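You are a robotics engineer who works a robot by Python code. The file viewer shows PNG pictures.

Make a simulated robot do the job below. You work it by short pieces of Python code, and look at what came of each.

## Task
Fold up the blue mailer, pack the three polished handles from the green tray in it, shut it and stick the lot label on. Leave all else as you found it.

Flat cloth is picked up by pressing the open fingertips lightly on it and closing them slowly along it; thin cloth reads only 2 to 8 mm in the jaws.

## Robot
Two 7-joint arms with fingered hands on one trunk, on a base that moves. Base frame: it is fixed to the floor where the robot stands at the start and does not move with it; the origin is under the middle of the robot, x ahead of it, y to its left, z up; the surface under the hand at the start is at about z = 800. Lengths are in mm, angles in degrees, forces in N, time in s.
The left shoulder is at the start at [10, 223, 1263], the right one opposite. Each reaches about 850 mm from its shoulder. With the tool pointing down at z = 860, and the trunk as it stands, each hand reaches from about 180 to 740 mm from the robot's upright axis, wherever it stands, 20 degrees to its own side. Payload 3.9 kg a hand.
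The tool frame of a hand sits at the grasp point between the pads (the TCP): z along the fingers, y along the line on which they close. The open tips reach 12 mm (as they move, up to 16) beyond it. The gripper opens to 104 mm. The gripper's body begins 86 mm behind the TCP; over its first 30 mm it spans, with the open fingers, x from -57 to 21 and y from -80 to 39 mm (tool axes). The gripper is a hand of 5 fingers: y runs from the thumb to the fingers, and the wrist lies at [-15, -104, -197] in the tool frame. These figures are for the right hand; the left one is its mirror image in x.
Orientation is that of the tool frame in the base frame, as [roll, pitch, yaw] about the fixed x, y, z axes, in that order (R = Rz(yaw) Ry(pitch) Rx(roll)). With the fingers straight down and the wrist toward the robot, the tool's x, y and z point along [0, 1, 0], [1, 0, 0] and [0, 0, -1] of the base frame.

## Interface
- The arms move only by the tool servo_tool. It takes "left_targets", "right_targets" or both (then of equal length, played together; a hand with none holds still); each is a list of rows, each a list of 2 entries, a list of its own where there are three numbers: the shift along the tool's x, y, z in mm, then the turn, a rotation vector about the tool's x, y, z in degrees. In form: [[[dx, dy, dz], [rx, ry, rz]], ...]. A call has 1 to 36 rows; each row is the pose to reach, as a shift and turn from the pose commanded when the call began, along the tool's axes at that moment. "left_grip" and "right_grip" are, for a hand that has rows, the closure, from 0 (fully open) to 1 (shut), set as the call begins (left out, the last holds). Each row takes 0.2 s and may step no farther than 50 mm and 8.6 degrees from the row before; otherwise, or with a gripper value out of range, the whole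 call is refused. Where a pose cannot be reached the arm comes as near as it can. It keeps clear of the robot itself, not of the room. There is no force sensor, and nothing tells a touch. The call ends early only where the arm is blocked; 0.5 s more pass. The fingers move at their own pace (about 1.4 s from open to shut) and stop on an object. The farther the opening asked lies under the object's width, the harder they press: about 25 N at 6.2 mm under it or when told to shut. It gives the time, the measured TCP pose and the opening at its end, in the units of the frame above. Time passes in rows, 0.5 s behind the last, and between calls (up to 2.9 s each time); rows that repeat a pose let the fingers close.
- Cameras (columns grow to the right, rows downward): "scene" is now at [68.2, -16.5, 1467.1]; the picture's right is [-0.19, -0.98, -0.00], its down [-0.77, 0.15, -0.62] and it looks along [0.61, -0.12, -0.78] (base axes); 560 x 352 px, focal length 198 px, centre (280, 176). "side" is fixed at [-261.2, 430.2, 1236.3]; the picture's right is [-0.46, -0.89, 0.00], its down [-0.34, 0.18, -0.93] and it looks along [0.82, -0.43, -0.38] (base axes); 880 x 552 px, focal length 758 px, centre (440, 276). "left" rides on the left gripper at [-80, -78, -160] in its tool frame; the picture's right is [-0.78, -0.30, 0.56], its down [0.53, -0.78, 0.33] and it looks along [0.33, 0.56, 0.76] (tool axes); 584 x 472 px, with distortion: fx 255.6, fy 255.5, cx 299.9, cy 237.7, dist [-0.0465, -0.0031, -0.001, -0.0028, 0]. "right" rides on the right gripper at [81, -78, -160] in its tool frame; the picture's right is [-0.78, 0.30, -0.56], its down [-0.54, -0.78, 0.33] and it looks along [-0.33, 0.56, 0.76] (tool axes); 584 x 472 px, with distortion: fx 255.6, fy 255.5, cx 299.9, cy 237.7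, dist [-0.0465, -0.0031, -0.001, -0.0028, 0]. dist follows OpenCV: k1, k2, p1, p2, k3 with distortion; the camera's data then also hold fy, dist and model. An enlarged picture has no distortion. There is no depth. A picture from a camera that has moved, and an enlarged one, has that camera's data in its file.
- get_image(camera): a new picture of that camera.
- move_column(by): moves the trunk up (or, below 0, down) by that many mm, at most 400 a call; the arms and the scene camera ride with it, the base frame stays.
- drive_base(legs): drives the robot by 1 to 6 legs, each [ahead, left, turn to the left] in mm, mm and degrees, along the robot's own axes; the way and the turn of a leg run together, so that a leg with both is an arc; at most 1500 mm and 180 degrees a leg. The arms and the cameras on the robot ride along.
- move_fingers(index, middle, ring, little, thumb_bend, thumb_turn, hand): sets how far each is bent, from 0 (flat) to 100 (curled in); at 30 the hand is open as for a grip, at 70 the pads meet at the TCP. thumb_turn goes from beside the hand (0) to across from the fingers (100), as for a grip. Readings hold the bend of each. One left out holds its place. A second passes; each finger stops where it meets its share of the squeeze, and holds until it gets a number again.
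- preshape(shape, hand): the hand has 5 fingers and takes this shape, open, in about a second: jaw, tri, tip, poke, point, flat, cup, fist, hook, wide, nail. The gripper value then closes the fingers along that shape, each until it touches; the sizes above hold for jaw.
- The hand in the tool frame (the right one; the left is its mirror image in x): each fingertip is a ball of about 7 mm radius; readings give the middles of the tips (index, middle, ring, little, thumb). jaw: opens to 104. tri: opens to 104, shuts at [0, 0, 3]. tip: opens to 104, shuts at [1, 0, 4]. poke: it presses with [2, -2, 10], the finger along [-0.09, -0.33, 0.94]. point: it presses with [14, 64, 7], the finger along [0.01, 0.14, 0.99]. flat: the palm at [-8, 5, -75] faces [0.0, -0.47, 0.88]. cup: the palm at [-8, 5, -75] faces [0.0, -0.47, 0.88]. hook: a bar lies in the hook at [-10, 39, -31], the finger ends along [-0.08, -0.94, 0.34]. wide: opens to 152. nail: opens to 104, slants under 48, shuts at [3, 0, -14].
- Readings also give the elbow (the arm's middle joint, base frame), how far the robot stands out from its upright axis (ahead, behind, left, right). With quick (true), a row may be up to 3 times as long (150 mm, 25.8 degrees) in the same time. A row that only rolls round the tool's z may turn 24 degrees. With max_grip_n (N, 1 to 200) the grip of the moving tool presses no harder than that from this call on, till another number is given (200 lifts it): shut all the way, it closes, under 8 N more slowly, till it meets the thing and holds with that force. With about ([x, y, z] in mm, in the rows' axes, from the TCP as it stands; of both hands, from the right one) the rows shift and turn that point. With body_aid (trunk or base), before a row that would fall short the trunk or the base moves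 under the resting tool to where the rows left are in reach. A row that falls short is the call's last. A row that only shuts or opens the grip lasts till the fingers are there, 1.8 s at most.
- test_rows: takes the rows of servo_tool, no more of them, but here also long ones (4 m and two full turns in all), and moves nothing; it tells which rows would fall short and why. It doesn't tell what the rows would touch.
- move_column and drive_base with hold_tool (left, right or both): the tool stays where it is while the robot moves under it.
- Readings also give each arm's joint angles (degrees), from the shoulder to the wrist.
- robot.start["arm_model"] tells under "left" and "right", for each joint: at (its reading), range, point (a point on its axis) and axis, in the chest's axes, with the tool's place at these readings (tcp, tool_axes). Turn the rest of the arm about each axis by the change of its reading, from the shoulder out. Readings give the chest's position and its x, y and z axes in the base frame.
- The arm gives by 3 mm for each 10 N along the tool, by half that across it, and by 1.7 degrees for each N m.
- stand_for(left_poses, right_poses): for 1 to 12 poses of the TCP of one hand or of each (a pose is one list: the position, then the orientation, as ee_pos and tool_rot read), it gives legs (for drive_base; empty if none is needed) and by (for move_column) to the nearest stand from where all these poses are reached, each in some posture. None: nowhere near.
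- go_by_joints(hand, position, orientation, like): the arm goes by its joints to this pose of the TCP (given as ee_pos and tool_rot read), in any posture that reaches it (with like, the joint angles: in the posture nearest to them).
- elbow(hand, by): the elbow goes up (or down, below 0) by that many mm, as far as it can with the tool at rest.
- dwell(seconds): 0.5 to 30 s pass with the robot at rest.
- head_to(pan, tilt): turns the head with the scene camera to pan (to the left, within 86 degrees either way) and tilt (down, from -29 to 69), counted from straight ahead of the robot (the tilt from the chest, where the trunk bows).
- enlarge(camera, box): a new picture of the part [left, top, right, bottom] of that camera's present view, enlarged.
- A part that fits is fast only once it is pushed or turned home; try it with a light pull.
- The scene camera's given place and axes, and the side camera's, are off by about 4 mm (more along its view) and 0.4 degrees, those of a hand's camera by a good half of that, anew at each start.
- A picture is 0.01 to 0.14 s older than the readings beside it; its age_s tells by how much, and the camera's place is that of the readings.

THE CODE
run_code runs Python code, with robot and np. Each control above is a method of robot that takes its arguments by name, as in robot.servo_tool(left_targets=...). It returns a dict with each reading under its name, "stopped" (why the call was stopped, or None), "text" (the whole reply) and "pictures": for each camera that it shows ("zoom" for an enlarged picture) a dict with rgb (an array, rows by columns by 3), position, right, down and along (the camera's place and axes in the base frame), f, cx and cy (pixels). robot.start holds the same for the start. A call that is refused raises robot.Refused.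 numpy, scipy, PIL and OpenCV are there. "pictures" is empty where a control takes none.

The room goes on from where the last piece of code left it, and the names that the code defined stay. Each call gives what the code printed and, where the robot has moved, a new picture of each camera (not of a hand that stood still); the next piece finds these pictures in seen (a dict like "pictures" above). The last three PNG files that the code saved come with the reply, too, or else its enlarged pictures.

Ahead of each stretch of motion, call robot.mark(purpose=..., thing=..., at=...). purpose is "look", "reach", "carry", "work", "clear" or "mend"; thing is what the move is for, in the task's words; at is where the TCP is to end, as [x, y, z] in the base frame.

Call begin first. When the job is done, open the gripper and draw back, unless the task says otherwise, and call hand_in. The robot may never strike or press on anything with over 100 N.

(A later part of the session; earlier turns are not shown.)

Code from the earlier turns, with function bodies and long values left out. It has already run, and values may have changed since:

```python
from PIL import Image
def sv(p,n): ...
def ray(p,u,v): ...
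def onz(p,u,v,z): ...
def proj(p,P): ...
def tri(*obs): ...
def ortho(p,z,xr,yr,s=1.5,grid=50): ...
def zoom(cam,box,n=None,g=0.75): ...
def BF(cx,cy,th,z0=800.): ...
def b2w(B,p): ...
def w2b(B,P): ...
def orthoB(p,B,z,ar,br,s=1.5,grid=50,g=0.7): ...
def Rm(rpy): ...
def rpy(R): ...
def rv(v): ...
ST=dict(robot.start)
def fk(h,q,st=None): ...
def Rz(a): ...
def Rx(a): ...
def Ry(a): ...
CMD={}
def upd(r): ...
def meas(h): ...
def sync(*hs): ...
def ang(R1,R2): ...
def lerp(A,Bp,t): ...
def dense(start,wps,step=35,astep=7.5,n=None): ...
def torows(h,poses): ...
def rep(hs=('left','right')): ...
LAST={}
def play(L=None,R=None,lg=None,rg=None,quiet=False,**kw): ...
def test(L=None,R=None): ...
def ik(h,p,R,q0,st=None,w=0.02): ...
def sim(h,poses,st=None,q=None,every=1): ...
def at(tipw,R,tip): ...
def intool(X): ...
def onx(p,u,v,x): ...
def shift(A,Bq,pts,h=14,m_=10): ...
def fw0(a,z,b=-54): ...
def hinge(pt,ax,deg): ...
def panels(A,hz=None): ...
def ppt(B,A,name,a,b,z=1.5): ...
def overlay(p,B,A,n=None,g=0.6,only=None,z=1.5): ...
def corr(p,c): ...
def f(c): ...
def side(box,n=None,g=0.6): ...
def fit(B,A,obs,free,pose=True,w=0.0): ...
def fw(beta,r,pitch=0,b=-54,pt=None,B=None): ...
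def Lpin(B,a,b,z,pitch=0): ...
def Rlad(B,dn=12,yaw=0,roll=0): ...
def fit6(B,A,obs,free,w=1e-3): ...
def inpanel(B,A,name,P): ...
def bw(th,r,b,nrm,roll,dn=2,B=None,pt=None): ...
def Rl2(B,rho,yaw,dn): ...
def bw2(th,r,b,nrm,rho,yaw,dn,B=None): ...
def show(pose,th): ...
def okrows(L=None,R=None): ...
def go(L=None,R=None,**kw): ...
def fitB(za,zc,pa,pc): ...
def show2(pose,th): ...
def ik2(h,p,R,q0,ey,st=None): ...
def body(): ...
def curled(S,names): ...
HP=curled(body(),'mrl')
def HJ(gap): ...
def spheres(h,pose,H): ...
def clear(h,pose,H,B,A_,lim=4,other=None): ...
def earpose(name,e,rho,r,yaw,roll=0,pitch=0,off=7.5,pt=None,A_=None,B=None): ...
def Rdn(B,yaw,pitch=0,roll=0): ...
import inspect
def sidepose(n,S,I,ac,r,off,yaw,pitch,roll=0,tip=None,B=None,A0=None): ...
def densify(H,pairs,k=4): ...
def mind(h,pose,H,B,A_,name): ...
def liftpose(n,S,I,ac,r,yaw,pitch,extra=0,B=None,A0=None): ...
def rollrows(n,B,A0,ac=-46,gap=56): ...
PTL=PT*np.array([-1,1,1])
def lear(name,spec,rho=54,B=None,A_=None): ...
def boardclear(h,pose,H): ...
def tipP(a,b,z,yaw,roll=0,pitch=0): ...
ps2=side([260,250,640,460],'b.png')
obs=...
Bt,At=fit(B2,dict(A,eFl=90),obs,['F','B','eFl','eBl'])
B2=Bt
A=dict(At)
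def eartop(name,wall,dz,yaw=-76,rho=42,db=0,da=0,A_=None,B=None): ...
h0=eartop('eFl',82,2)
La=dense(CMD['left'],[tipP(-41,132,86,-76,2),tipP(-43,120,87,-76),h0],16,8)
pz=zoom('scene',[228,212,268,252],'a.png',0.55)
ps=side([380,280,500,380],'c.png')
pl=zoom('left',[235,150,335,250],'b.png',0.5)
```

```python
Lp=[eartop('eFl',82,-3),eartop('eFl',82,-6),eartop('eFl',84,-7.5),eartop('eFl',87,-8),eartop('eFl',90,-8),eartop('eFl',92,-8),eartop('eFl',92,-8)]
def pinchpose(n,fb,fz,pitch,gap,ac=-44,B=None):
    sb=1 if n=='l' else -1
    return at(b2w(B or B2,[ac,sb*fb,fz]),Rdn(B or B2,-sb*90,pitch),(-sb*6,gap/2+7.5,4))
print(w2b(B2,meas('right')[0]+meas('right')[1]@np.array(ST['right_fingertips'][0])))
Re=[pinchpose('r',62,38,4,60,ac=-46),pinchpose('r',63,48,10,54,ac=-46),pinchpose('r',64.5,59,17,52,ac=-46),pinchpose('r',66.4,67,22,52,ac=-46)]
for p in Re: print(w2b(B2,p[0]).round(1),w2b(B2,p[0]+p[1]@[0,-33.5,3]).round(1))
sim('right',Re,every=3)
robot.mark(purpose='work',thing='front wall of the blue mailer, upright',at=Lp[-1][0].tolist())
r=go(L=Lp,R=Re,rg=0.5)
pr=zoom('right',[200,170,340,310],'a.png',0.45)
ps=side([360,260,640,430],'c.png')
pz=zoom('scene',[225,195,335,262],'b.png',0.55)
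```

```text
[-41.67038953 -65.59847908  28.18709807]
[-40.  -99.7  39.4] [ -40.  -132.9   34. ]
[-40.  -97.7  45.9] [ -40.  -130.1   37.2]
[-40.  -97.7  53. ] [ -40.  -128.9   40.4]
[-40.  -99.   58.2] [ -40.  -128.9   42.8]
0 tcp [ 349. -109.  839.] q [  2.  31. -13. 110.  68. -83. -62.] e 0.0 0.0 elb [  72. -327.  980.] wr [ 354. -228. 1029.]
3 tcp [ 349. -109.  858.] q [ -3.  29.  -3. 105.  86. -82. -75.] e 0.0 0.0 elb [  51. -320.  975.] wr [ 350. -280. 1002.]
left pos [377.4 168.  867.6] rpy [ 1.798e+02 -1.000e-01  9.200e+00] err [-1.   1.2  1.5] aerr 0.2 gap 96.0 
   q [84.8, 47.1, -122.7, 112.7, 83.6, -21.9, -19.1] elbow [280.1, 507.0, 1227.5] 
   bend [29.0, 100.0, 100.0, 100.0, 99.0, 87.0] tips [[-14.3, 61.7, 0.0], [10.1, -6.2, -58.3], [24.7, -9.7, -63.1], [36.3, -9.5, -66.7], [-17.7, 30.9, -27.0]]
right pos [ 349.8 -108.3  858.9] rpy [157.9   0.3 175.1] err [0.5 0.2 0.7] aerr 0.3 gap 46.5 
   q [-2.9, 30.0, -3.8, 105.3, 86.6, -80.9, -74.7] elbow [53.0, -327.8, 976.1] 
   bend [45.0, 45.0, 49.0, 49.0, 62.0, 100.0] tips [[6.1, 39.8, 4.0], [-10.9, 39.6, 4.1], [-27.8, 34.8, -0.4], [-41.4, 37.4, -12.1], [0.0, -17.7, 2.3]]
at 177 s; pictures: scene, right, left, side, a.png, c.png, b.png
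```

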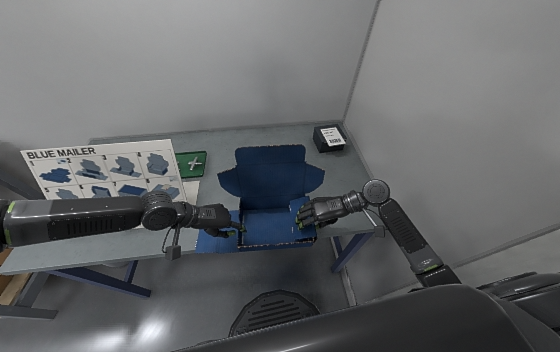

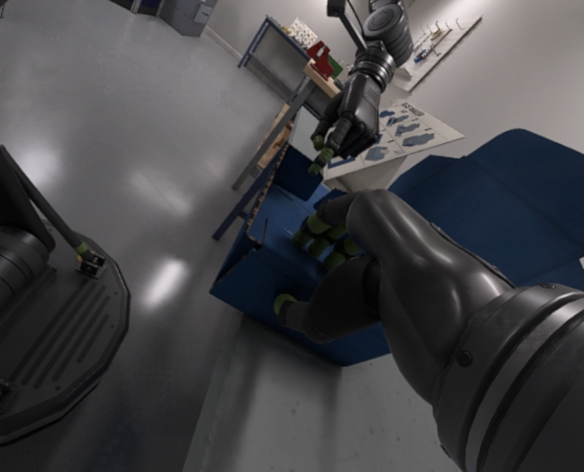

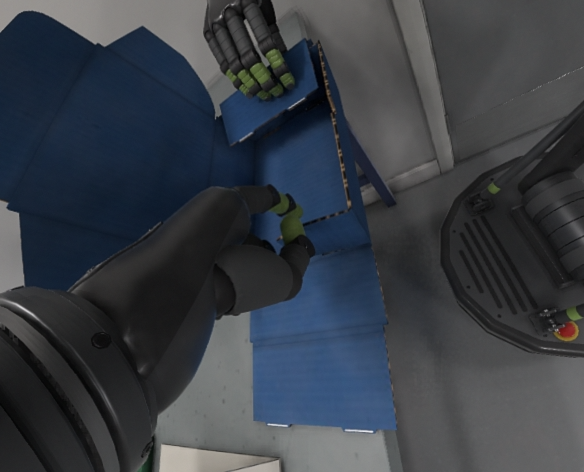

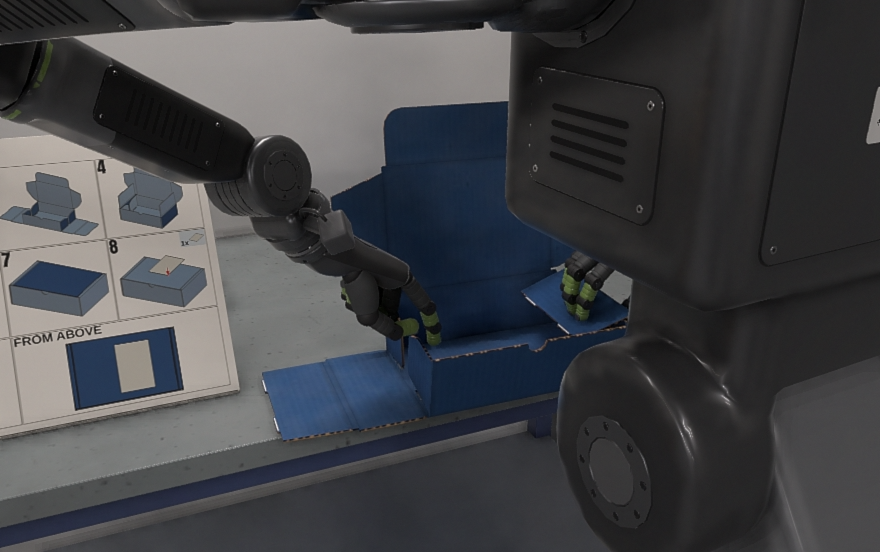

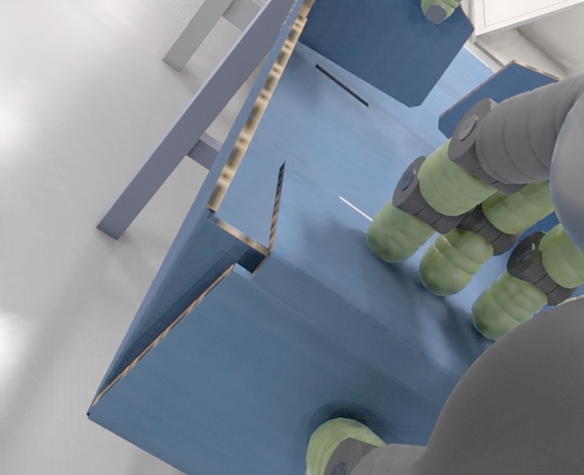

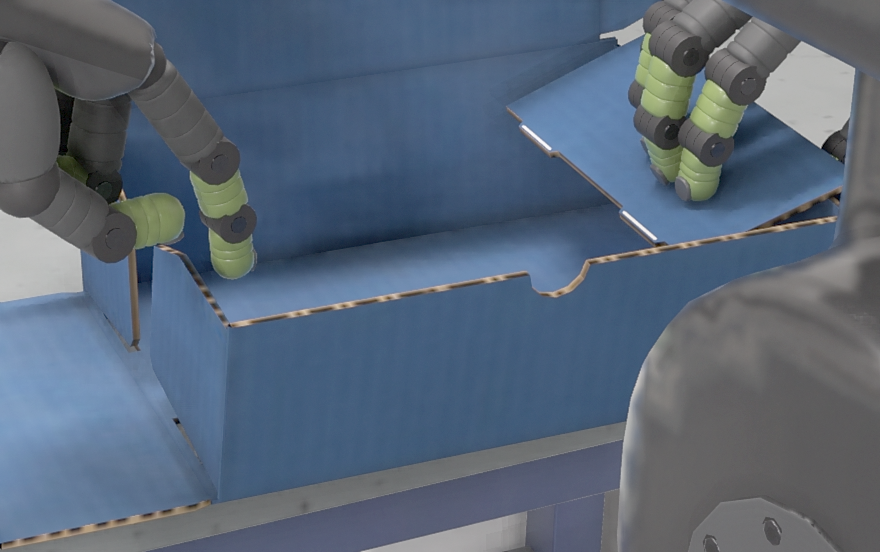

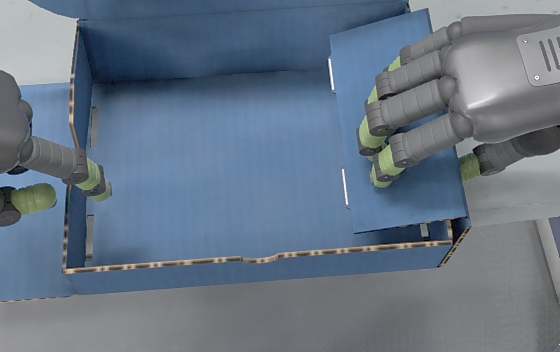

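```python
ps2=side([250,250,640,460],'b.png')
pz=zoom('scene',[190,190,325,262],'a.png',0.55)
rep(['right'])
```

```text
right pos [ 349.8 -108.3  858.9] rpy [157.9   0.3 175.1] err [0.5 0.2 0.7] aerr 0.3 gap 46.5 
   q [-2.9, 30.0, -3.8, 105.3, 86.6, -80.9, -74.7] elbow [53.0, -327.8, 976.1] 
   bend [45.0, 45.0, 49.0, 49.0, 62.0, 100.0] tips [[6.1, 39.8, 4.0], [-10.9, 39.6, 4.1], [-27.8, 34.8, -0.4], [-41.4, 37.4, -12.1], [0.0, -17.7, 2.3]]
at 177 s; pictures: b.png, a.png
```

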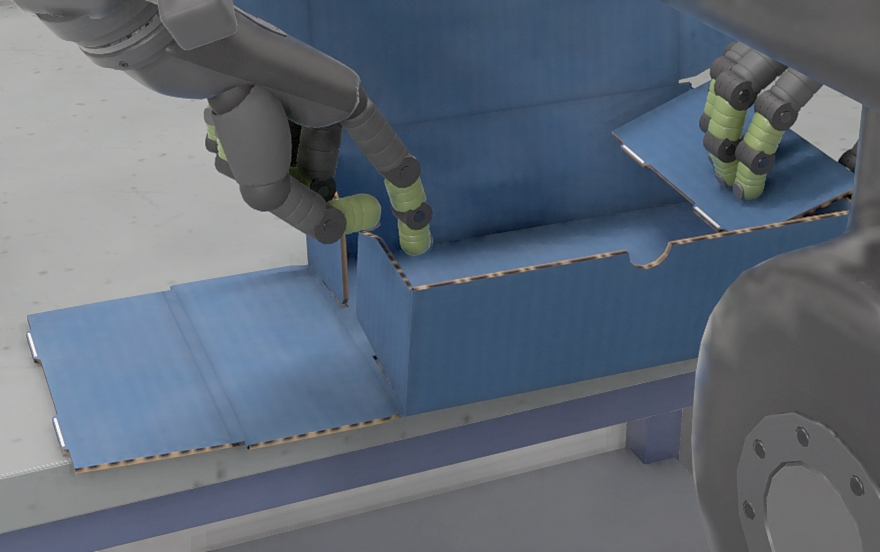

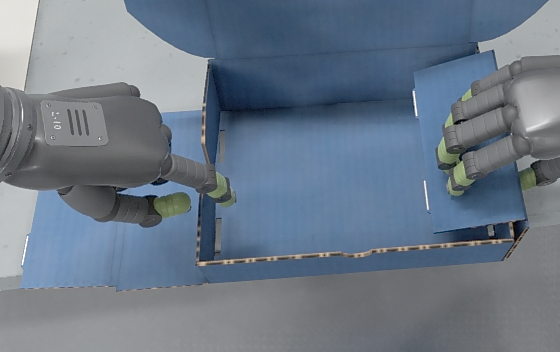

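```python
obs=[(ps2,'F',(-148,114.5,1.5),np.array([414,289.])),(ps2,'eFl',(-142,162,1.5),np.array([377,237.])),(ps2,'Sl',(-77.5,118,1.5),np.array([399,416.])),(ps2,'Sl',(-77.5,189,1.5),np.array([247,446.])),(ps2,'B',(148,-114.5,1.5),np.array([690,82.])),
(ps2,'Il',(-71,264.5,1.5),np.array([76,468.])),(ps2,'Il',(71,264.5,1.5),np.array([27,317.])),(ps2,'Sl',(77.5,189,1.5),np.array([171,287.])),(ps2,'Sl',(77.5,118,1.5),np.array([306,265.])),(ps2,'eBl',(79.5,187,1.5),np.array([346,304.])),(ps2,'Ir',(71,-264.5,0),np.array([612,133.])),
(pz,'F',(-148,114.5,1.5),np.array([198,264.])),(pz,'F',(-148,-114.5,1.5),np.array([514,240.])),(pz,'B',(148,114.5,1.5),np.array([210,59.])),(pz,'eBl',(129,187,1.5),np.array([202,141.])),(pz,'Il',(-71,264.5,1.5),np.array([21,287.])),(pz,'Sl',(-77.5,189,1.5),np.array([116,290.])),(pz,'Ir',(71,-264.5,0),np.array([414,71.])),(pz,'Ir',(-71,-264.5,0),np.array([434,234.])),(pz,'Ir',(-73.5,-196.5,0),np.array([525,219.])),(pz,'Sr',(-77.5,-118,0),np.array([505,258.]))]
Bt,At=fit(B2,dict(A,Ir=110,Dr=-10),obs,['F','B','eFl','eBl','Ir','Sr'])
overlay(pz,Bt,At,'a.png'); overlay(ps2,Bt,At,'b.png'); overlay(pr,Bt,At,'c.png',only=['Sr','Tr','Ir','F','eFr'],z=0)
for h in('left','right'):
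    p,R=meas(h); print([w2b(Bt,p+R@t).round(1).tolist() for t in ST[h+'_fingertips']])
```

```text
B [398.7   3. ] -7.19 {'F': 81.7, 'B': 81.9, 'eBr': 94.0, 'lid': 0.0, 'flr': 11.0, 'eFr': 92.0, 'Sr': 81.5, 'Ir': 119.2, 'Dr': -10.0, 'eBl': 88.2, 'eFl': 91.4} res mm [-1.1, -0.9, 0.0, 0.1, -0.7, -0.1, -0.1, 0.1, -2.0, -0.6, -1.0, 2.0, 0.0, 1.0, 0.2, 0.6, -2.2, 0.6, -1.4, 0.8, -1.1, -0.6, -0.1, -0.4, 0.2, 1.2, 0.8, -1.6, 1.4, 1.3, 1.5, 0.1, 2.1, -1.1, 1.4, 0.7, 0.7, -0.7, -1.2, -0.6, 2.0, 2.7]
[[-38.1, 97.8, 67.8], [-34.0, 170.0, 125.9], [-21.0, 177.5, 130.7], [-9.8, 180.6, 134.3], [-50.1, 126.5, 94.7]]
[[-42.2, -78.4, 70.1], [-25.2, -77.9, 70.1], [-8.1, -83.3, 72.5], [5.5, -84.8, 84.4], [-33.9, -132.0, 50.1]]
at 177 s; pictures: a.png, b.png, c.png
```

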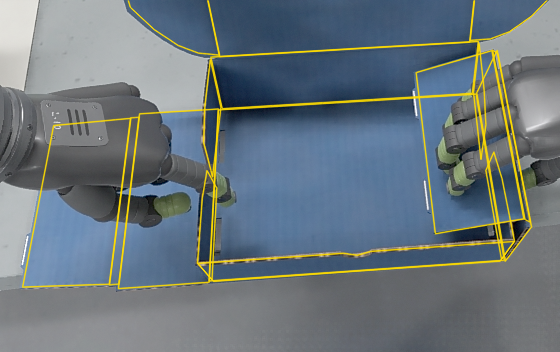

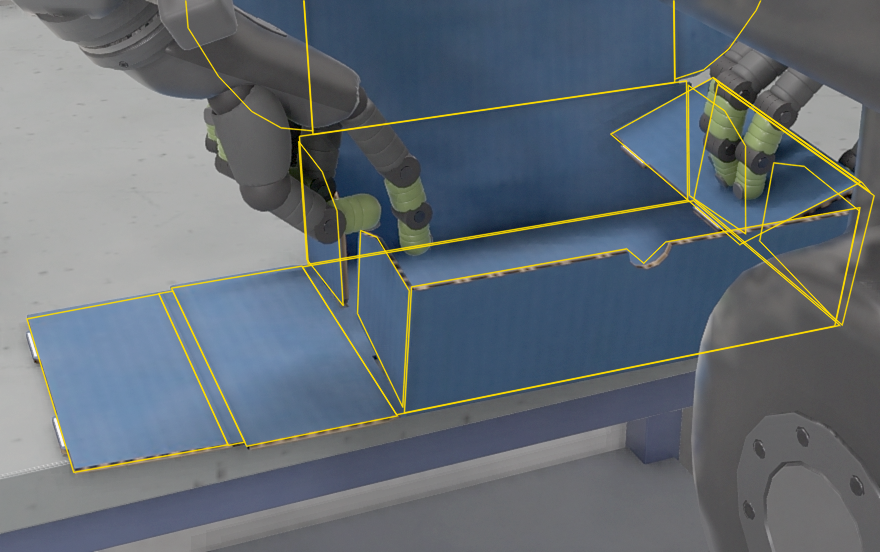

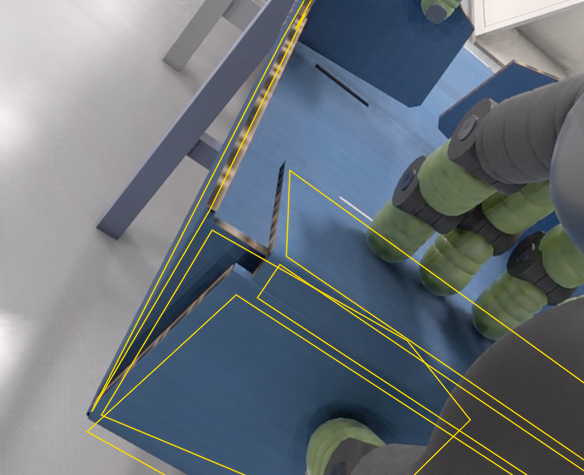

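```python
B2=BF(398.7,3,-7.2); A=dict(At); A.update(Sr=86,Ir=115,F=82,B=81.5)
yw=-74
La=[tipP(-41,99,80,yw),tipP(-44,104,87,yw),eartop('eFl',82,3,yw),eartop('eFl',82,-2,yw)]
Lp=[eartop('eFl',82,-6,yw),eartop('eFl',84,-7.5,yw),eartop('eFl',87,-8,yw),eartop('eFl',90,-8,yw),eartop('eFl',92,-8,yw)]
for p in La: print(w2b(B2,p[0]+p[1]@PTL).round(0),clear('left',p,HP,B2,A,6))
robot.mark(purpose='mend',thing='front wall of the blue mailer, upright',at=Lp[-1][0].tolist())
r=go(L=La+Lp); rep(['right'])
pr=zoom('right',[200,170,340,310],'a.png',0.45)
ps=side([360,260,640,430],'c.png')
pz=zoom('scene',[225,195,335,262],'b.png',0.55)
```

```text
[-41.  99.  80.] []
[-44. 104.  87.] []
[-44. 114.  84.] [(3, 'iT', 'eFl')]
[-44. 114.  79.] [(-2, 'iT', 'eFl')]
left pos [384.4 184.1 870.2] rpy [ 1.791e+02 -1.000e-01  8.800e+00] err [-0.8 -0.6  4.1] aerr 0.9 gap 0.0 
   q [84.6, 49.7, -122.1, 111.2, 93.2, -22.4, -30.9] elbow [271.7, 521.5, 1228.8] 
   bend [28.0, 100.0, 100.0, 100.0, 99.0, 87.0] tips [[-13.7, 64.1, 0.0], [10.1, -6.2, -58.3], [24.7, -9.7, -63.1], [36.3, -9.5, -66.7], [-17.7, 30.9, -27.0]]
right pos [ 349.6 -108.6  858.4] rpy [158.1   0.3 175.1] err [ 0.3 -0.1  0.2] aerr 0.3 gap 45.8 
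   q [-2.9, 29.9, -3.9, 104.9, 86.4, -80.9, -75.0] elbow [50.9, -325.8, 977.7] 
   bend [46.0, 45.0, 49.0, 49.0, 61.0, 100.0] tips [[6.1, 38.6, 2.7], [-11.2, 39.2, 4.3], [-27.8, 34.8, -0.4], [-41.4, 37.4, -12.1], [0.6, -17.3, 1.1]]
at 179 s; pictures: scene, left, side, a.png, c.png, b.png
```

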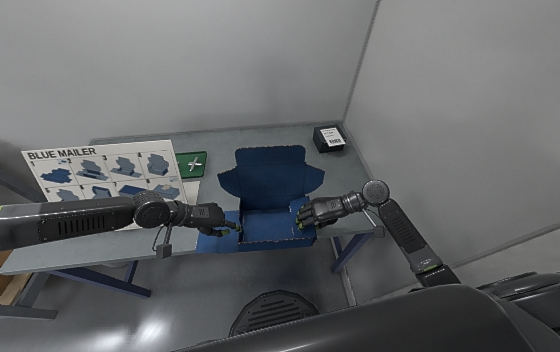

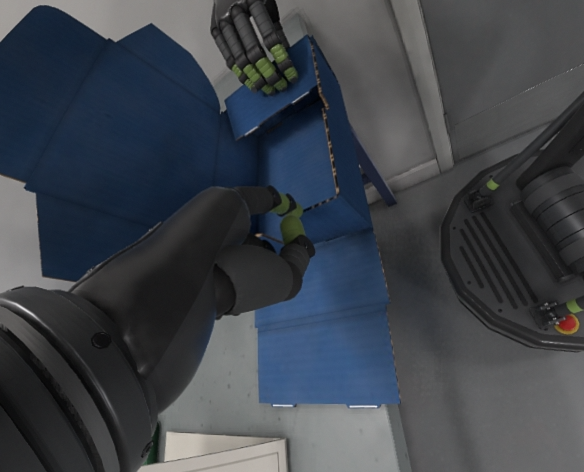

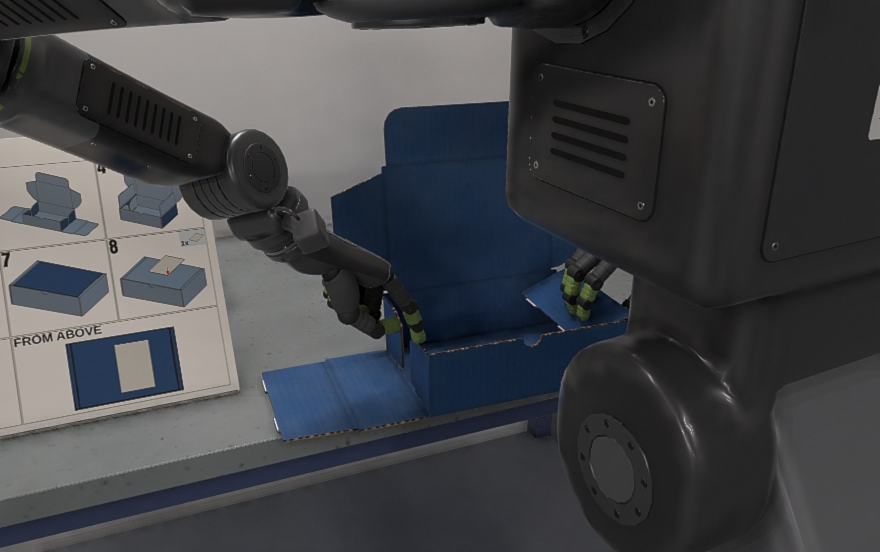

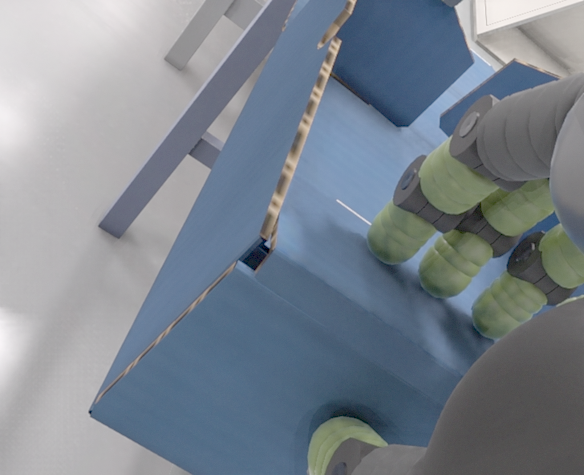

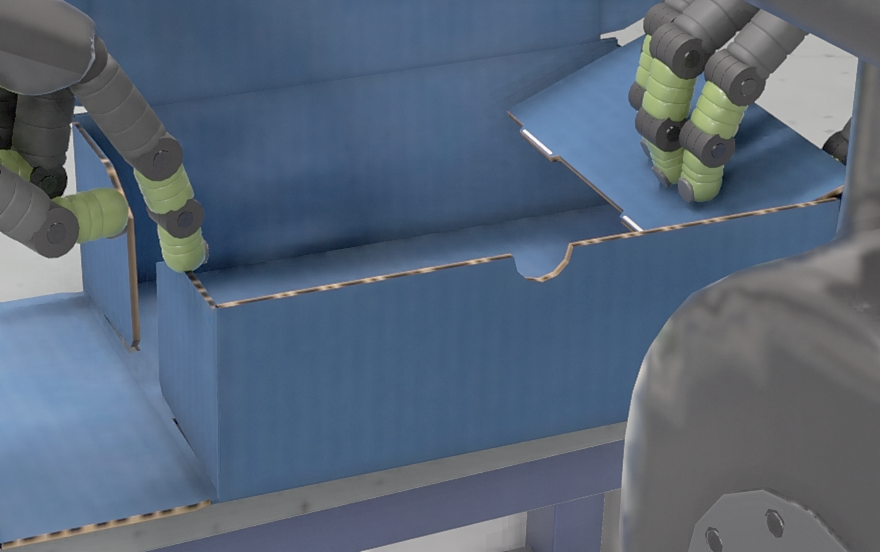

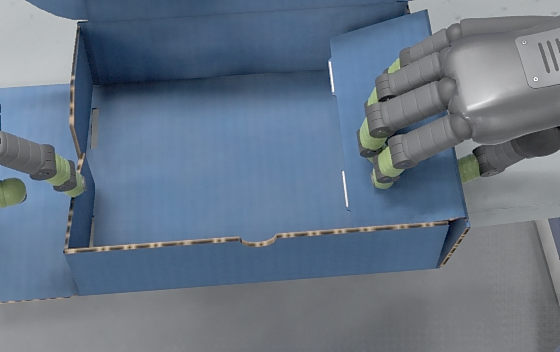

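```python
A['F']=88
yb=-56
La=[eartop('eFl',91,2,yw),tipP(-18,114,86,-69),tipP(12,115,88,-63),tipP(38,116.5,88,-58),eartop('eBl',81,3,yb),eartop('eBl',81,-2,yb)]
Lp=[eartop('eBl',81,-6,yb),eartop('eBl',83,-7.5,yb),eartop('eBl',86,-8.5,yb),eartop('eBl',89.5,-9,yb)]
for p in La: print(w2b(B2,p[0]+p[1]@PTL).round(0),clear('left',p,HP,B2,A,8))
print(clear('left',Lp[-1],HP,B2,dict(A,B=90),8),boardclear('left',La[-1],HP))
robot.mark(purpose='work',thing='back wall of the blue mailer, upright',at=Lp[-1][0].tolist())
r=go(L=La+Lp); rep(['right'])
pr=zoom('right',[200,170,340,310],'a.png',0.45)
ps=side([360,260,640,430],'c.png')
pz=zoom('scene',[225,190,335,257],'b.png',0.55)
```

```text
[-33. 114.  77.] [(0, 'iT', 'eFl')]
[-18. 114.  86.] []
[ 12. 115.  88.] []
[ 38. 117.  88.] [(7, 'iT', 'eBl')]
[ 45. 117.  84.] [(3, 'iT', 'eBl')]
[ 45. 117.  79.] [(-2, 'iT', 'eBl')]
[(-8, 'iT', 'eBl')] (100, 'lT')
left pos [431.1 176.4 870.5] rpy [1.791e+02 1.000e-01 2.670e+01] err [-1.1 -0.4  3.5] aerr 0.9 gap 0.0 
   q [83.4, 47.1, -119.0, 108.5, 67.1, -22.2, 8.6] elbow [278.5, 511.8, 1224.1] 
   bend [28.0, 100.0, 100.0, 100.0, 99.0, 87.0] tips [[-15.1, 63.4, 0.0], [10.1, -6.2, -58.3], [24.7, -9.7, -63.1], [36.3, -9.5, -66.7], [-17.7, 30.9, -27.0]]
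right pos [ 348.7 -109.   858.7] rpy [158.1   0.3 175.1] err [-0.6 -0.5  0.5] aerr 0.3 gap 46.9 
   q [-2.8, 30.0, -3.9, 105.2, 86.5, -81.0, -74.7] elbow [52.8, -327.5, 973.7] 
   bend [45.0, 46.0, 49.0, 49.0, 61.0, 100.0] tips [[6.1, 38.9, 4.9], [-11.2, 39.2, 4.3], [-27.8, 34.8, -0.4], [-41.4, 37.4, -12.1], [-0.2, -18.3, 2.3]]
at 181 s; pictures: scene, left, side, a.png, c.png, b.png
```

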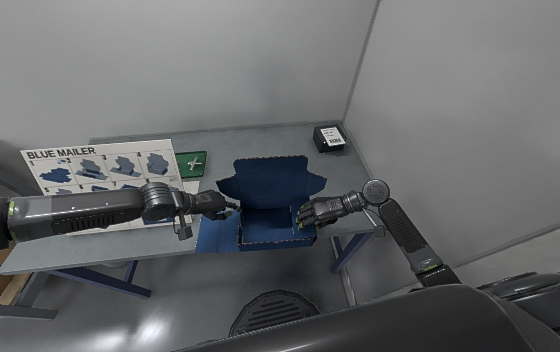

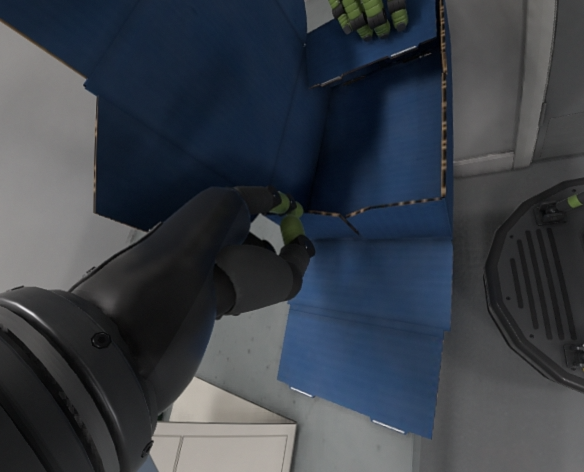

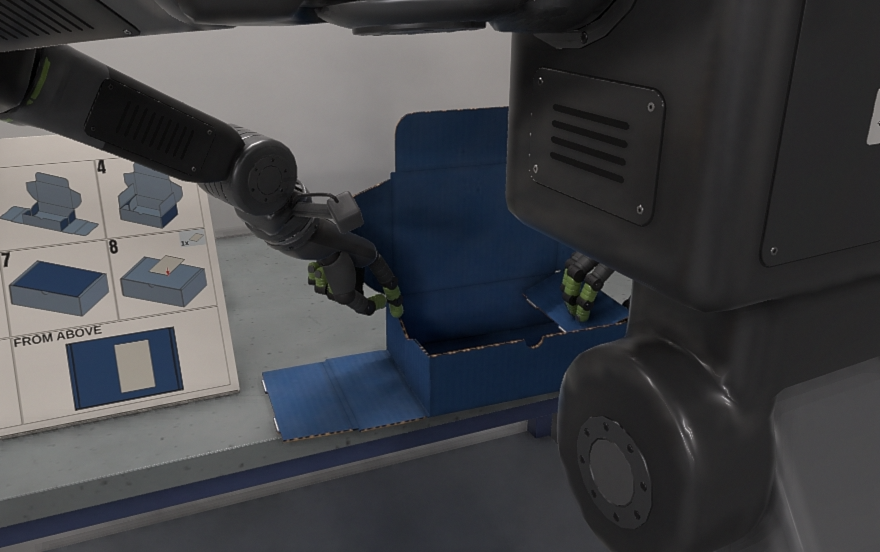

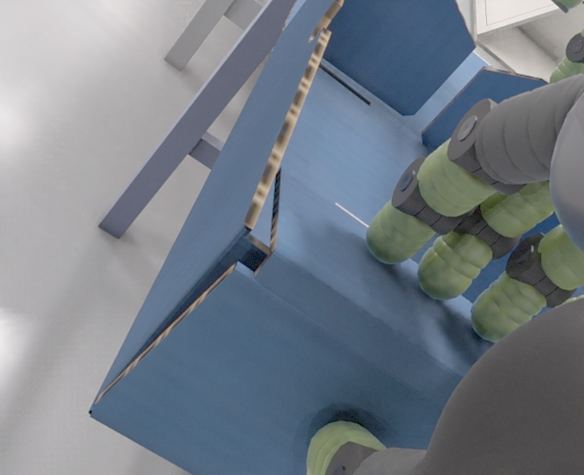

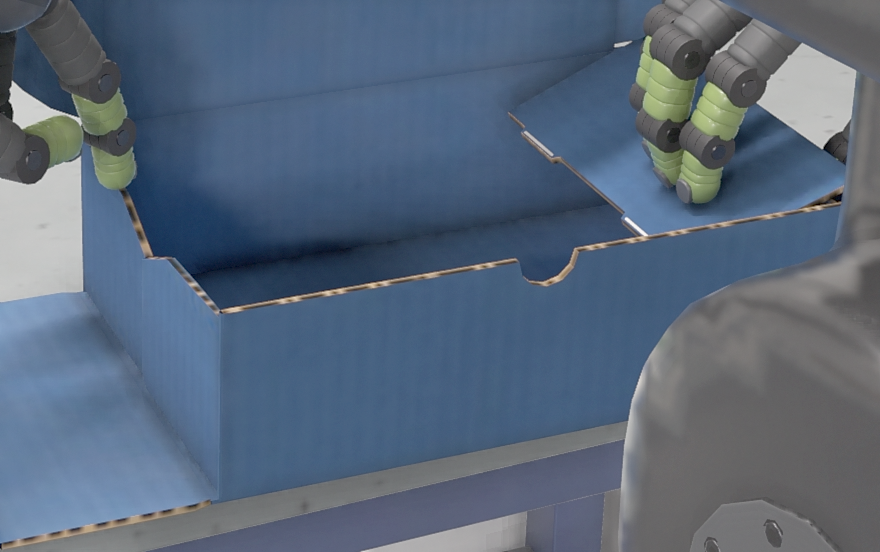

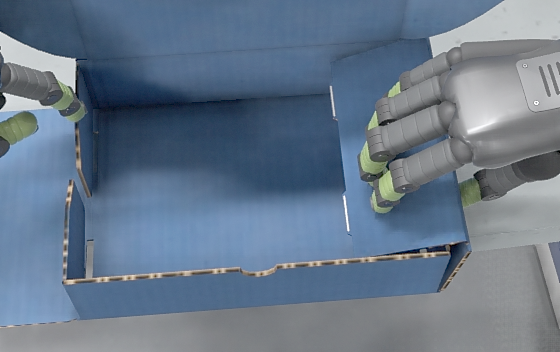

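```python
A.update(F=88,B=91)
def thumbpose(n,tb,tz,pitch,ty,at_=-35,B=None):
    sb=1 if n=='l' else -1
    return at(b2w(B or B2,[at_,sb*tb,tz]),Rdn(B or B2,-sb*90,pitch),(0,ty,2.3))
R5=[thumbpose('r',130.5,43,20,-18),thumbpose('r',129,37,17,-18)]
print([w2b(B2,p[0]).round(1) for p in [CMD['right']]+R5])
robot.mark(purpose='work',thing='right inner wall of the blue mailer, tabs into slots',at=b2w(B2,[-35,-114.5,32]).tolist())
r=go(R=R5); rep(['left'])
pr=zoom('right',[200,170,340,310],'a.png',0.45)
pl=zoom('left',[290,0,470,130],'b.png',0.45)
```

```text
[array([ -35.1, -116.8,   58.2]), array([ -35. , -114.4,   51.3]), array([ -35. , -112.5,   44.5])]
right pos [ 350.3 -104.7  847.3] rpy [162.8   0.3 172.7] err [ 0.4 -0.5  2.8] aerr 0.4 gap 46.8 
   q [-3.2, 29.7, -6.1, 107.4, 79.9, -78.3, -70.4] elbow [45.4, -325.2, 975.4] 
   bend [46.0, 46.0, 49.0, 49.0, 61.0, 100.0] tips [[6.1, 38.9, 4.9], [-11.2, 39.2, 4.3], [-27.8, 34.8, -0.4], [-41.4, 37.4, -12.1], [-1.1, -18.7, 1.4]]
left pos [430.9 176.3 870.9] rpy [1.79e+02 1.00e-01 2.67e+01] err [-1.3 -0.5  3.9] aerr 1.0 gap 0.0 
   q [83.4, 47.2, -119.0, 108.5, 67.1, -22.1, 8.6] elbow [276.7, 510.6, 1222.2] 
   bend [28.0, 100.0, 100.0, 100.0, 99.0, 87.0] tips [[-14.5, 63.5, -0.8], [10.1, -6.2, -58.3], [24.7, -9.7, -63.1], [36.3, -9.5, -66.7], [-17.7, 30.9, -27.0]]
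at 182 s; pictures: scene, right, side, a.png, b.png
```

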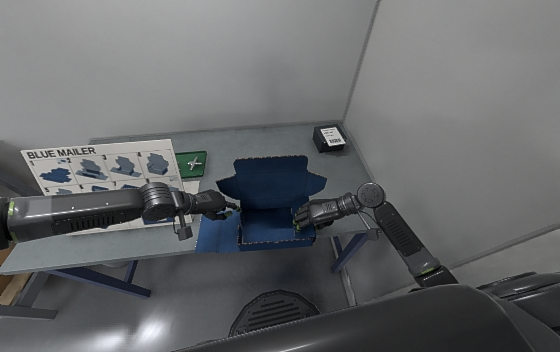

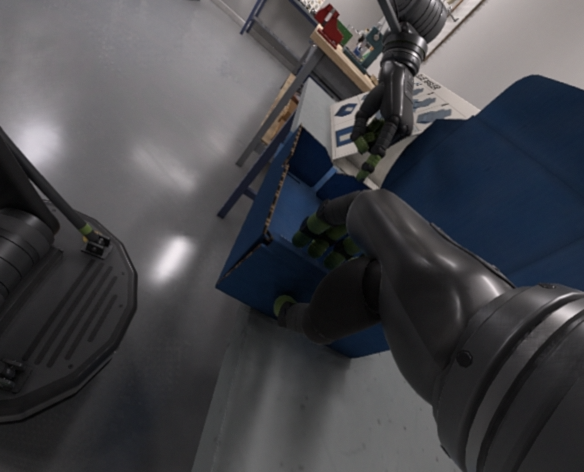

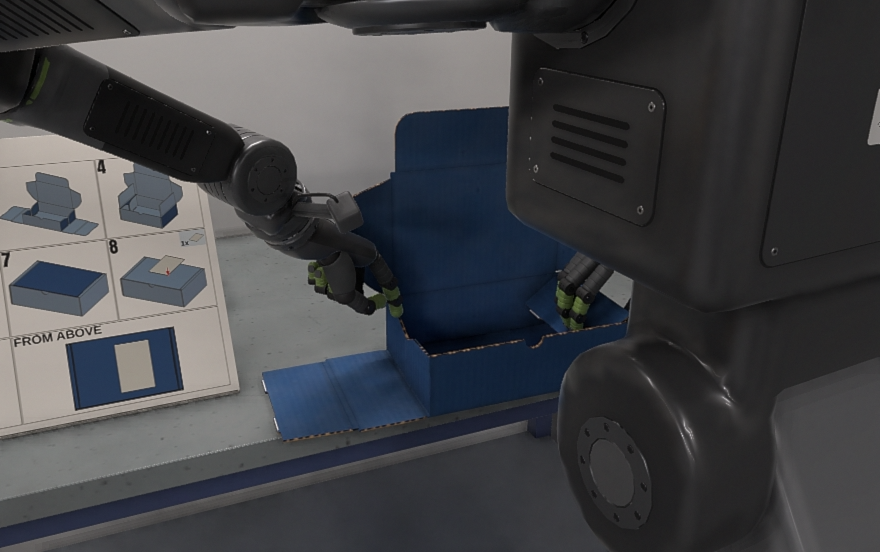

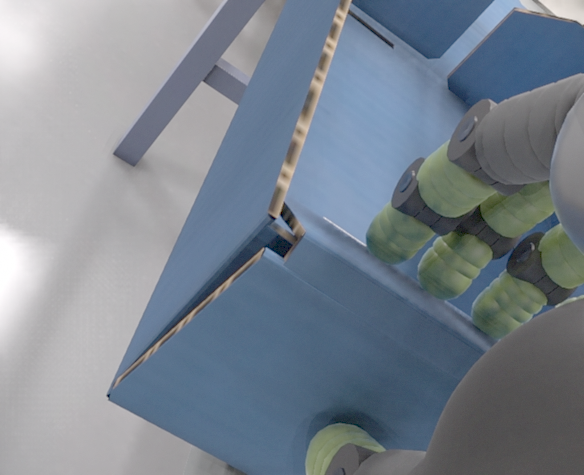

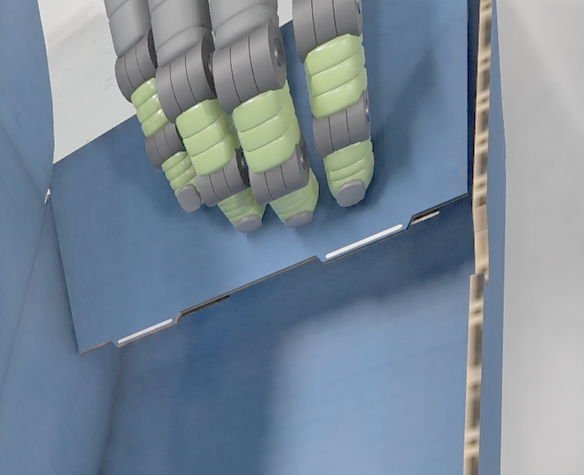

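```python
R6=[thumbpose('r',128.8,35,12,-16.5),thumbpose('r',128.6,32,6,-15),thumbpose('r',128.5,30,1,-14),thumbpose('r',128.5,29,0,-14),thumbpose('r',128.5,29,0,-14)]
r=go(R=R6,rg=1.0,max_grip_n=200); rep(['left'])
pr=zoom('right',[200,170,340,310],'a.png',0.45)
pl=zoom('left',[290,0,470,130],'b.png',0.45)
pz=zoom('scene',[225,190,335,257],'c.png',0.55)
```

```text
right pos [ 352.  -100.2  842.4] rpy [178.    0.8 172.8] err [ 2.4  6.  11.1] aerr 2.2 gap 47.5 
   q [2.0, 30.3, -14.4, 112.4, 63.5, -82.3, -57.5] elbow [69.4, -324.3, 980.2] 
   bend [46.0, 45.0, 49.0, 51.0, 60.0, 100.0] tips [[6.1, 38.0, 3.2], [-11.7, 40.1, 2.5], [-28.2, 36.1, 0.5], [-41.7, 35.1, -12.2], [-1.1, -18.7, 1.4]]
left pos [431.  177.  870.9] rpy [ 1.79e+02 -1.00e-01  2.68e+01] err [-1.2  0.2  3.9] aerr 1.0 gap 0.0 
   q [82.9, 47.0, -119.0, 108.1, 66.7, -21.9, 8.8] elbow [278.2, 511.1, 1226.0] 
   bend [29.0, 100.0, 100.0, 100.0, 99.0, 87.0] tips [[-13.7, 62.7, 0.7], [10.1, -6.2, -58.3], [24.7, -9.7, -63.1], [36.3, -9.5, -66.7], [-17.7, 30.9, -27.0]]
at 183 s; pictures: scene, right, side, a.png, b.png, c.png
```

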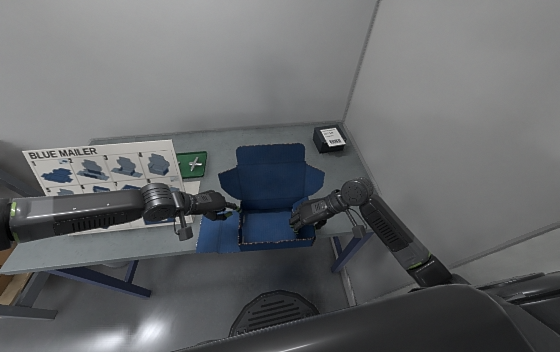

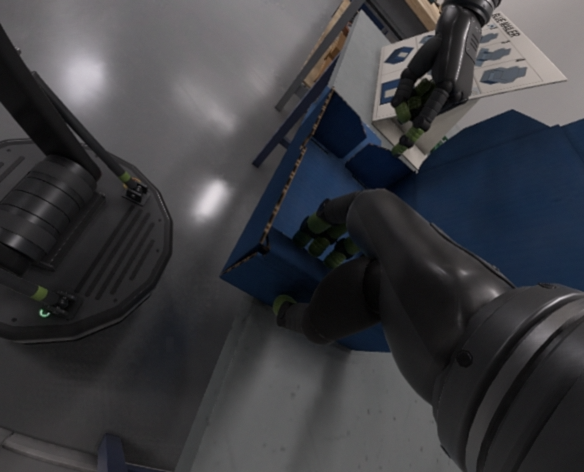

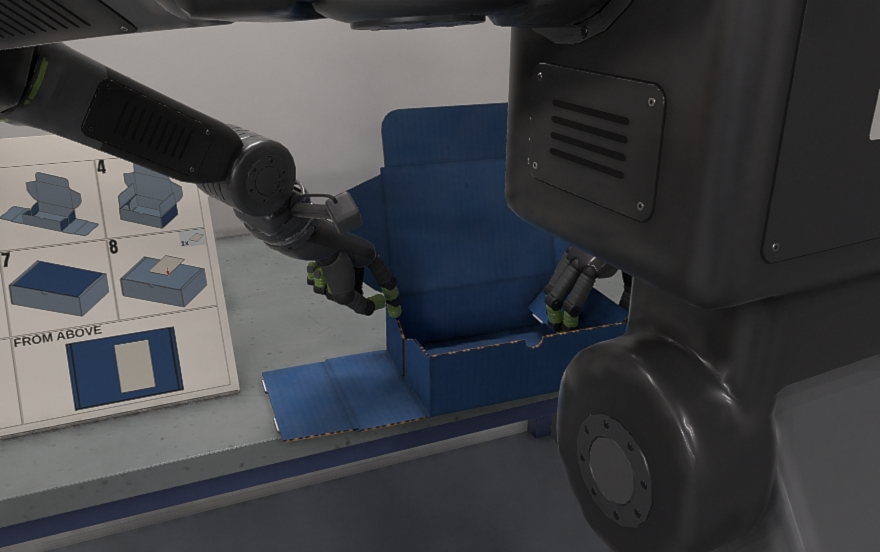

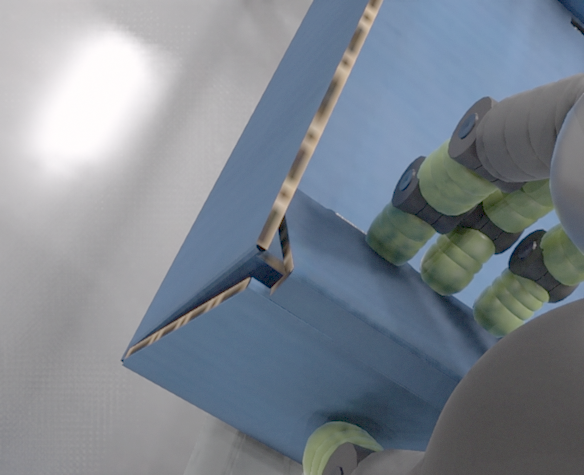

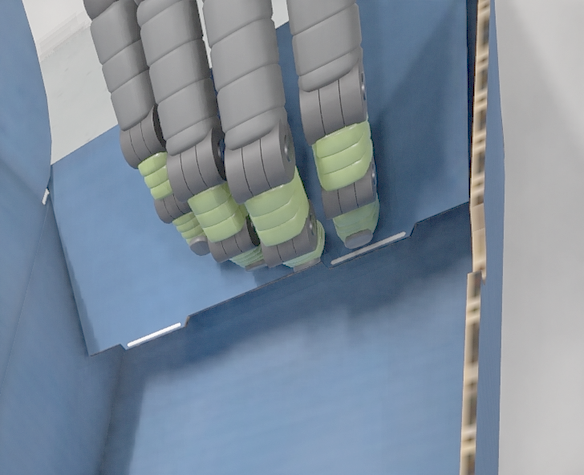

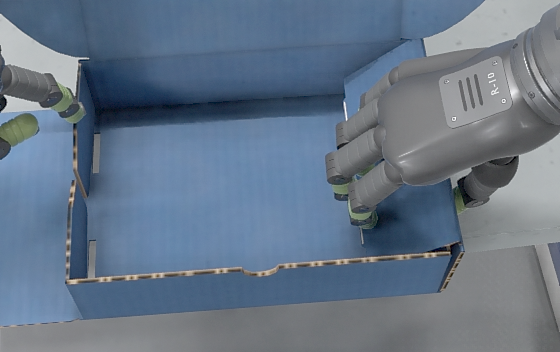

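```python
print(LAST['r']['text'])
ps=side([330,150,640,430],'c.png')
pl2=zoom('left',[270,20,350,140],'b.png',0.4)
pl=robot.get_image(camera='left')['pictures']['left']; Image.fromarray((255*(np.asarray(pl['rgb'])/255.)**0.5).astype(np.uint8)).save('a.png')
```

```text
clock: 183.3
left_ee_pos: [431.0, 177.0, 870.9]
left_tool_rot: [179.0, -0.1, 26.8]
left_finger_gap: 0.0
left_shape: point
left_bend: [29.0, 100.0, 100.0, 100.0, 99.0, 87.0]
left_fingertips: [[-13.7, 62.7, 0.7], [10.1, -6.2, -58.3], [24.7, -9.7, -63.1], [36.3, -9.5, -66.7], [-17.7, 30.9, -27.0]]
left_joint angles: [82.9, 47.0, -119.0, 108.1, 66.7, -21.9, 8.8]
left_elbow: [278.2, 511.1, 1226.0]
right_ee_pos: [352.0, -100.2, 842.4]
right_tool_rot: [178.0, 0.8, 172.8]
right_finger_gap: 47.5
right_shape: jaw
right_bend: [46.0, 45.0, 49.0, 51.0, 60.0, 100.0]
right_fingertips: [[6.1, 38.0, 3.2], [-11.7, 40.1, 2.5], [-28.2, 36.1, 0.5], [-41.7, 35.1, -12.2], [-1.1, -18.7, 1.4]]
right_joint angles: [2.0, 30.3, -14.4, 112.4, 63.5, -82.3, -57.5]
right_elbow: [69.4, -324.3, 980.2]
right joints allow a turn about the tool's z of: [90.0, -200.0]
trunk travel left (down, up): [-377.0, 14.0]
robot x, y, heading: [35.0, 57.8, 0.2]
stands out: [461.0, 314.0, 529.0, 457.0]
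chest position: [4.3, 60.3, 1263.4]
chest axes: [[1.0, -0.0001, 0.0002], [0.0001, 1.0, -0.0013], [-0.0002, 0.0013, 1.0]]
head pan, tilt: [-11.2, 51.2]
at 183 s; pictures: c.png, b.png, a.png
```

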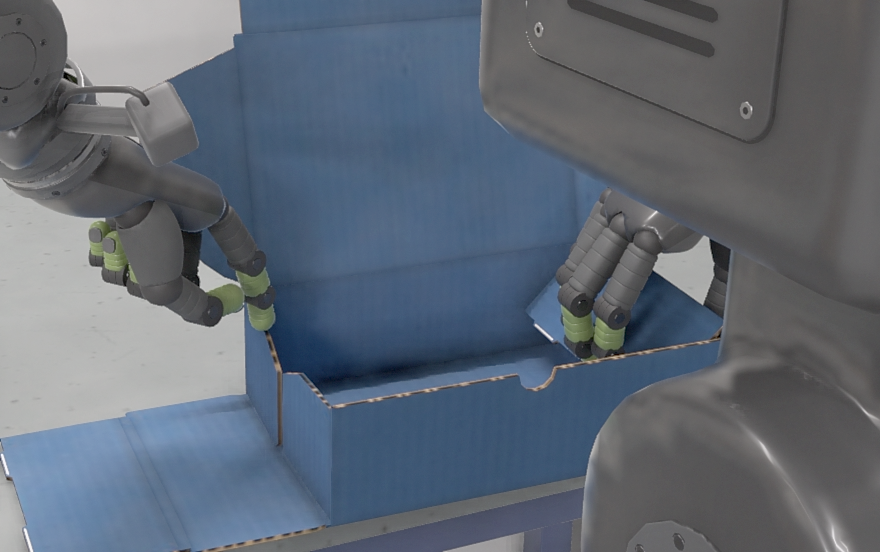

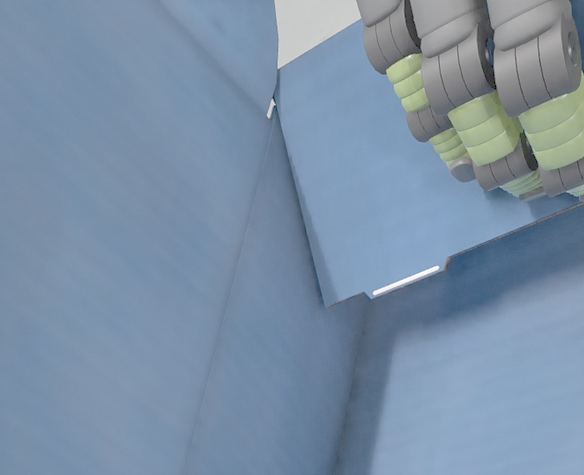

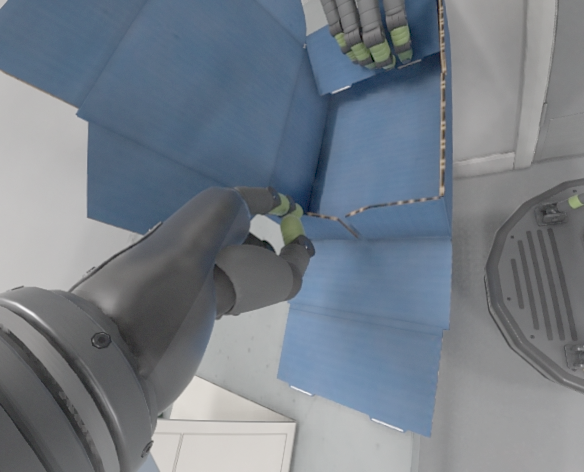

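```python
pr=zoom('right',[240,210,300,260],'a.png',0.38)
pr2=zoom('right',[205,150,345,320],'b.png',0.42)
pz=zoom('scene',[296,222,326,252],'c.png',0.45)
print(w2b(B2,pr['position']))
```

```text
[-116.60033105 -193.23763298  198.1       ]
at 183 s; pictures: a.png, b.png, c.png
```

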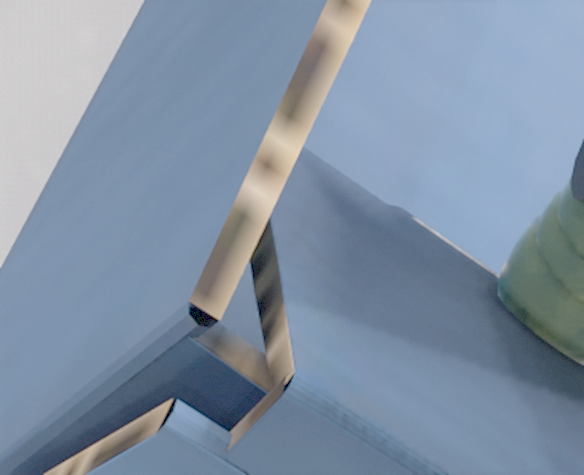

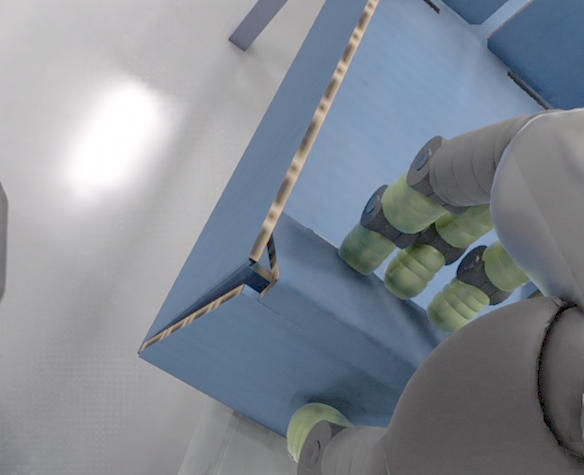

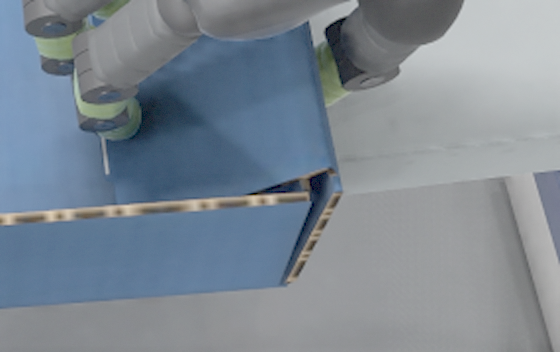

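```python
print(pr['f'],pr['rgb'].shape)
def ona(p,uv,a,B=None):
    B=B or B2; o=w2b(B,np.array(p['position'])); d=B['R'].T@ray(p,*uv) if 'u' in inspect.signature(ray).parameters else B['R'].T@ray(p,uv)
    t=(a-o[0])/d[0]; return o+t*d
def onzB(p,uv,z,B=None):
    B=B or B2; o=w2b(B,np.array(p['position'])); r_=np.array(p['along'])+np.array(p['right'])*(uv[0]-p['cx'])/p['f']+np.array(p['down'])*(uv[1]-p['cy'])/p['f']; d=B['R'].T@r_
    return o+(z-o[2])/d[2]*d
for nm,uv in dict(Fo=(190,303),Fi=(220,320),eo0=(197,340),eo1=(268,392),ei0=(215,322),ei1=(265,357),So=(163,426),Si=(171,399),T0o=(228,448),T0i=(232,430),T1i=(272,386),T1o=(294,377),T1o2=(284,387),I1i=(250,262),I1o=(270,220),Ifar=(430,462),Sfar=(250,475)).items():
    print(nm,onzB(pr,uv,73).round(1),onzB(pr,uv,78).round(1))
```

```text
2423.8 (475, 584, 3)
Fo [ -81.8 -114.7   73. ] [ -83.2 -117.8   78. ]
Fi [ -79.6 -114.5   73. ] [ -81.1 -117.7   78. ]
eo0 [ -80.4 -116.6   73. ] [ -81.8 -119.7   78. ]
eo1 [ -74.8 -117.    73. ] [ -76.5 -120.1   78. ]
ei0 [ -79.8 -114.8   73. ] [ -81.3 -118.    78. ]
ei1 [ -75.9 -115.    73. ] [ -77.6 -118.1   78. ]
So [ -80. -123.   73.] [ -81.5 -125.8   78. ]
Si [ -80.3 -121.1   73. ] [ -81.7 -124.    78. ]
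T0o [ -75.7 -121.9   73. ] [ -77.4 -124.7   78. ]
T0i [ -76.  -120.7   73. ] [ -77.6 -123.6   78. ]
T1i [ -74.8 -116.5   73. ] [ -76.4 -119.6   78. ]
T1o [ -73.7 -115.1   73. ] [ -75.4 -118.2   78. ]
T1o2 [ -74.  -116.1   73. ] [ -75.7 -119.2   78. ]
I1i [ -79.4 -109.7   73. ] [ -80.9 -113.    78. ]
I1o [ -79.4 -106.1   73. ] [ -80.9 -109.6   78. ]
Ifar [ -62.9 -114.9   73. ] [ -65. -118.   78.]
Sfar [ -73.7 -122.7   73. ] [ -75.5 -125.5   78. ]
at 183 s; pictures: none, as the robot has not moved
```

```python
pr3=zoom('right',[212,255,252,290],'a.png',0.38)
print(onzB(pr2,(140,353),1.5).round(1),onzB(pr2,(243,292),73).round(1),onzB(pr2,(250,259),73.5).round(1))
for uv in [(200,389),(280,437),(240,413)]: print(onzB(pr2,uv,1).round(1))
p,R=meas('right'); print([w2b(B2,p+R@t).round(1).tolist() for t in ST['right_fingertips']])
pl=zoom('left',[300,160,460,290],'b.png',0.45)
ps=side([370,290,470,420],'c.png')
```

```text
[ -78.5 -116.9    1.5] [ -79.6 -122.7   73. ] [ -81.4 -115.4   73.5]
[ -57.8 -117.4    1. ]
[ -28.  -118.5    1. ]
[ -43.2 -117.9    1. ]
[[-39.5, -70.2, 40.4], [-21.7, -68.1, 41.5], [-5.2, -72.1, 43.6], [8.1, -73.6, 56.4], [-32.3, -126.9, 40.4]]
at 183 s; pictures: a.png, b.png, c.png
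```

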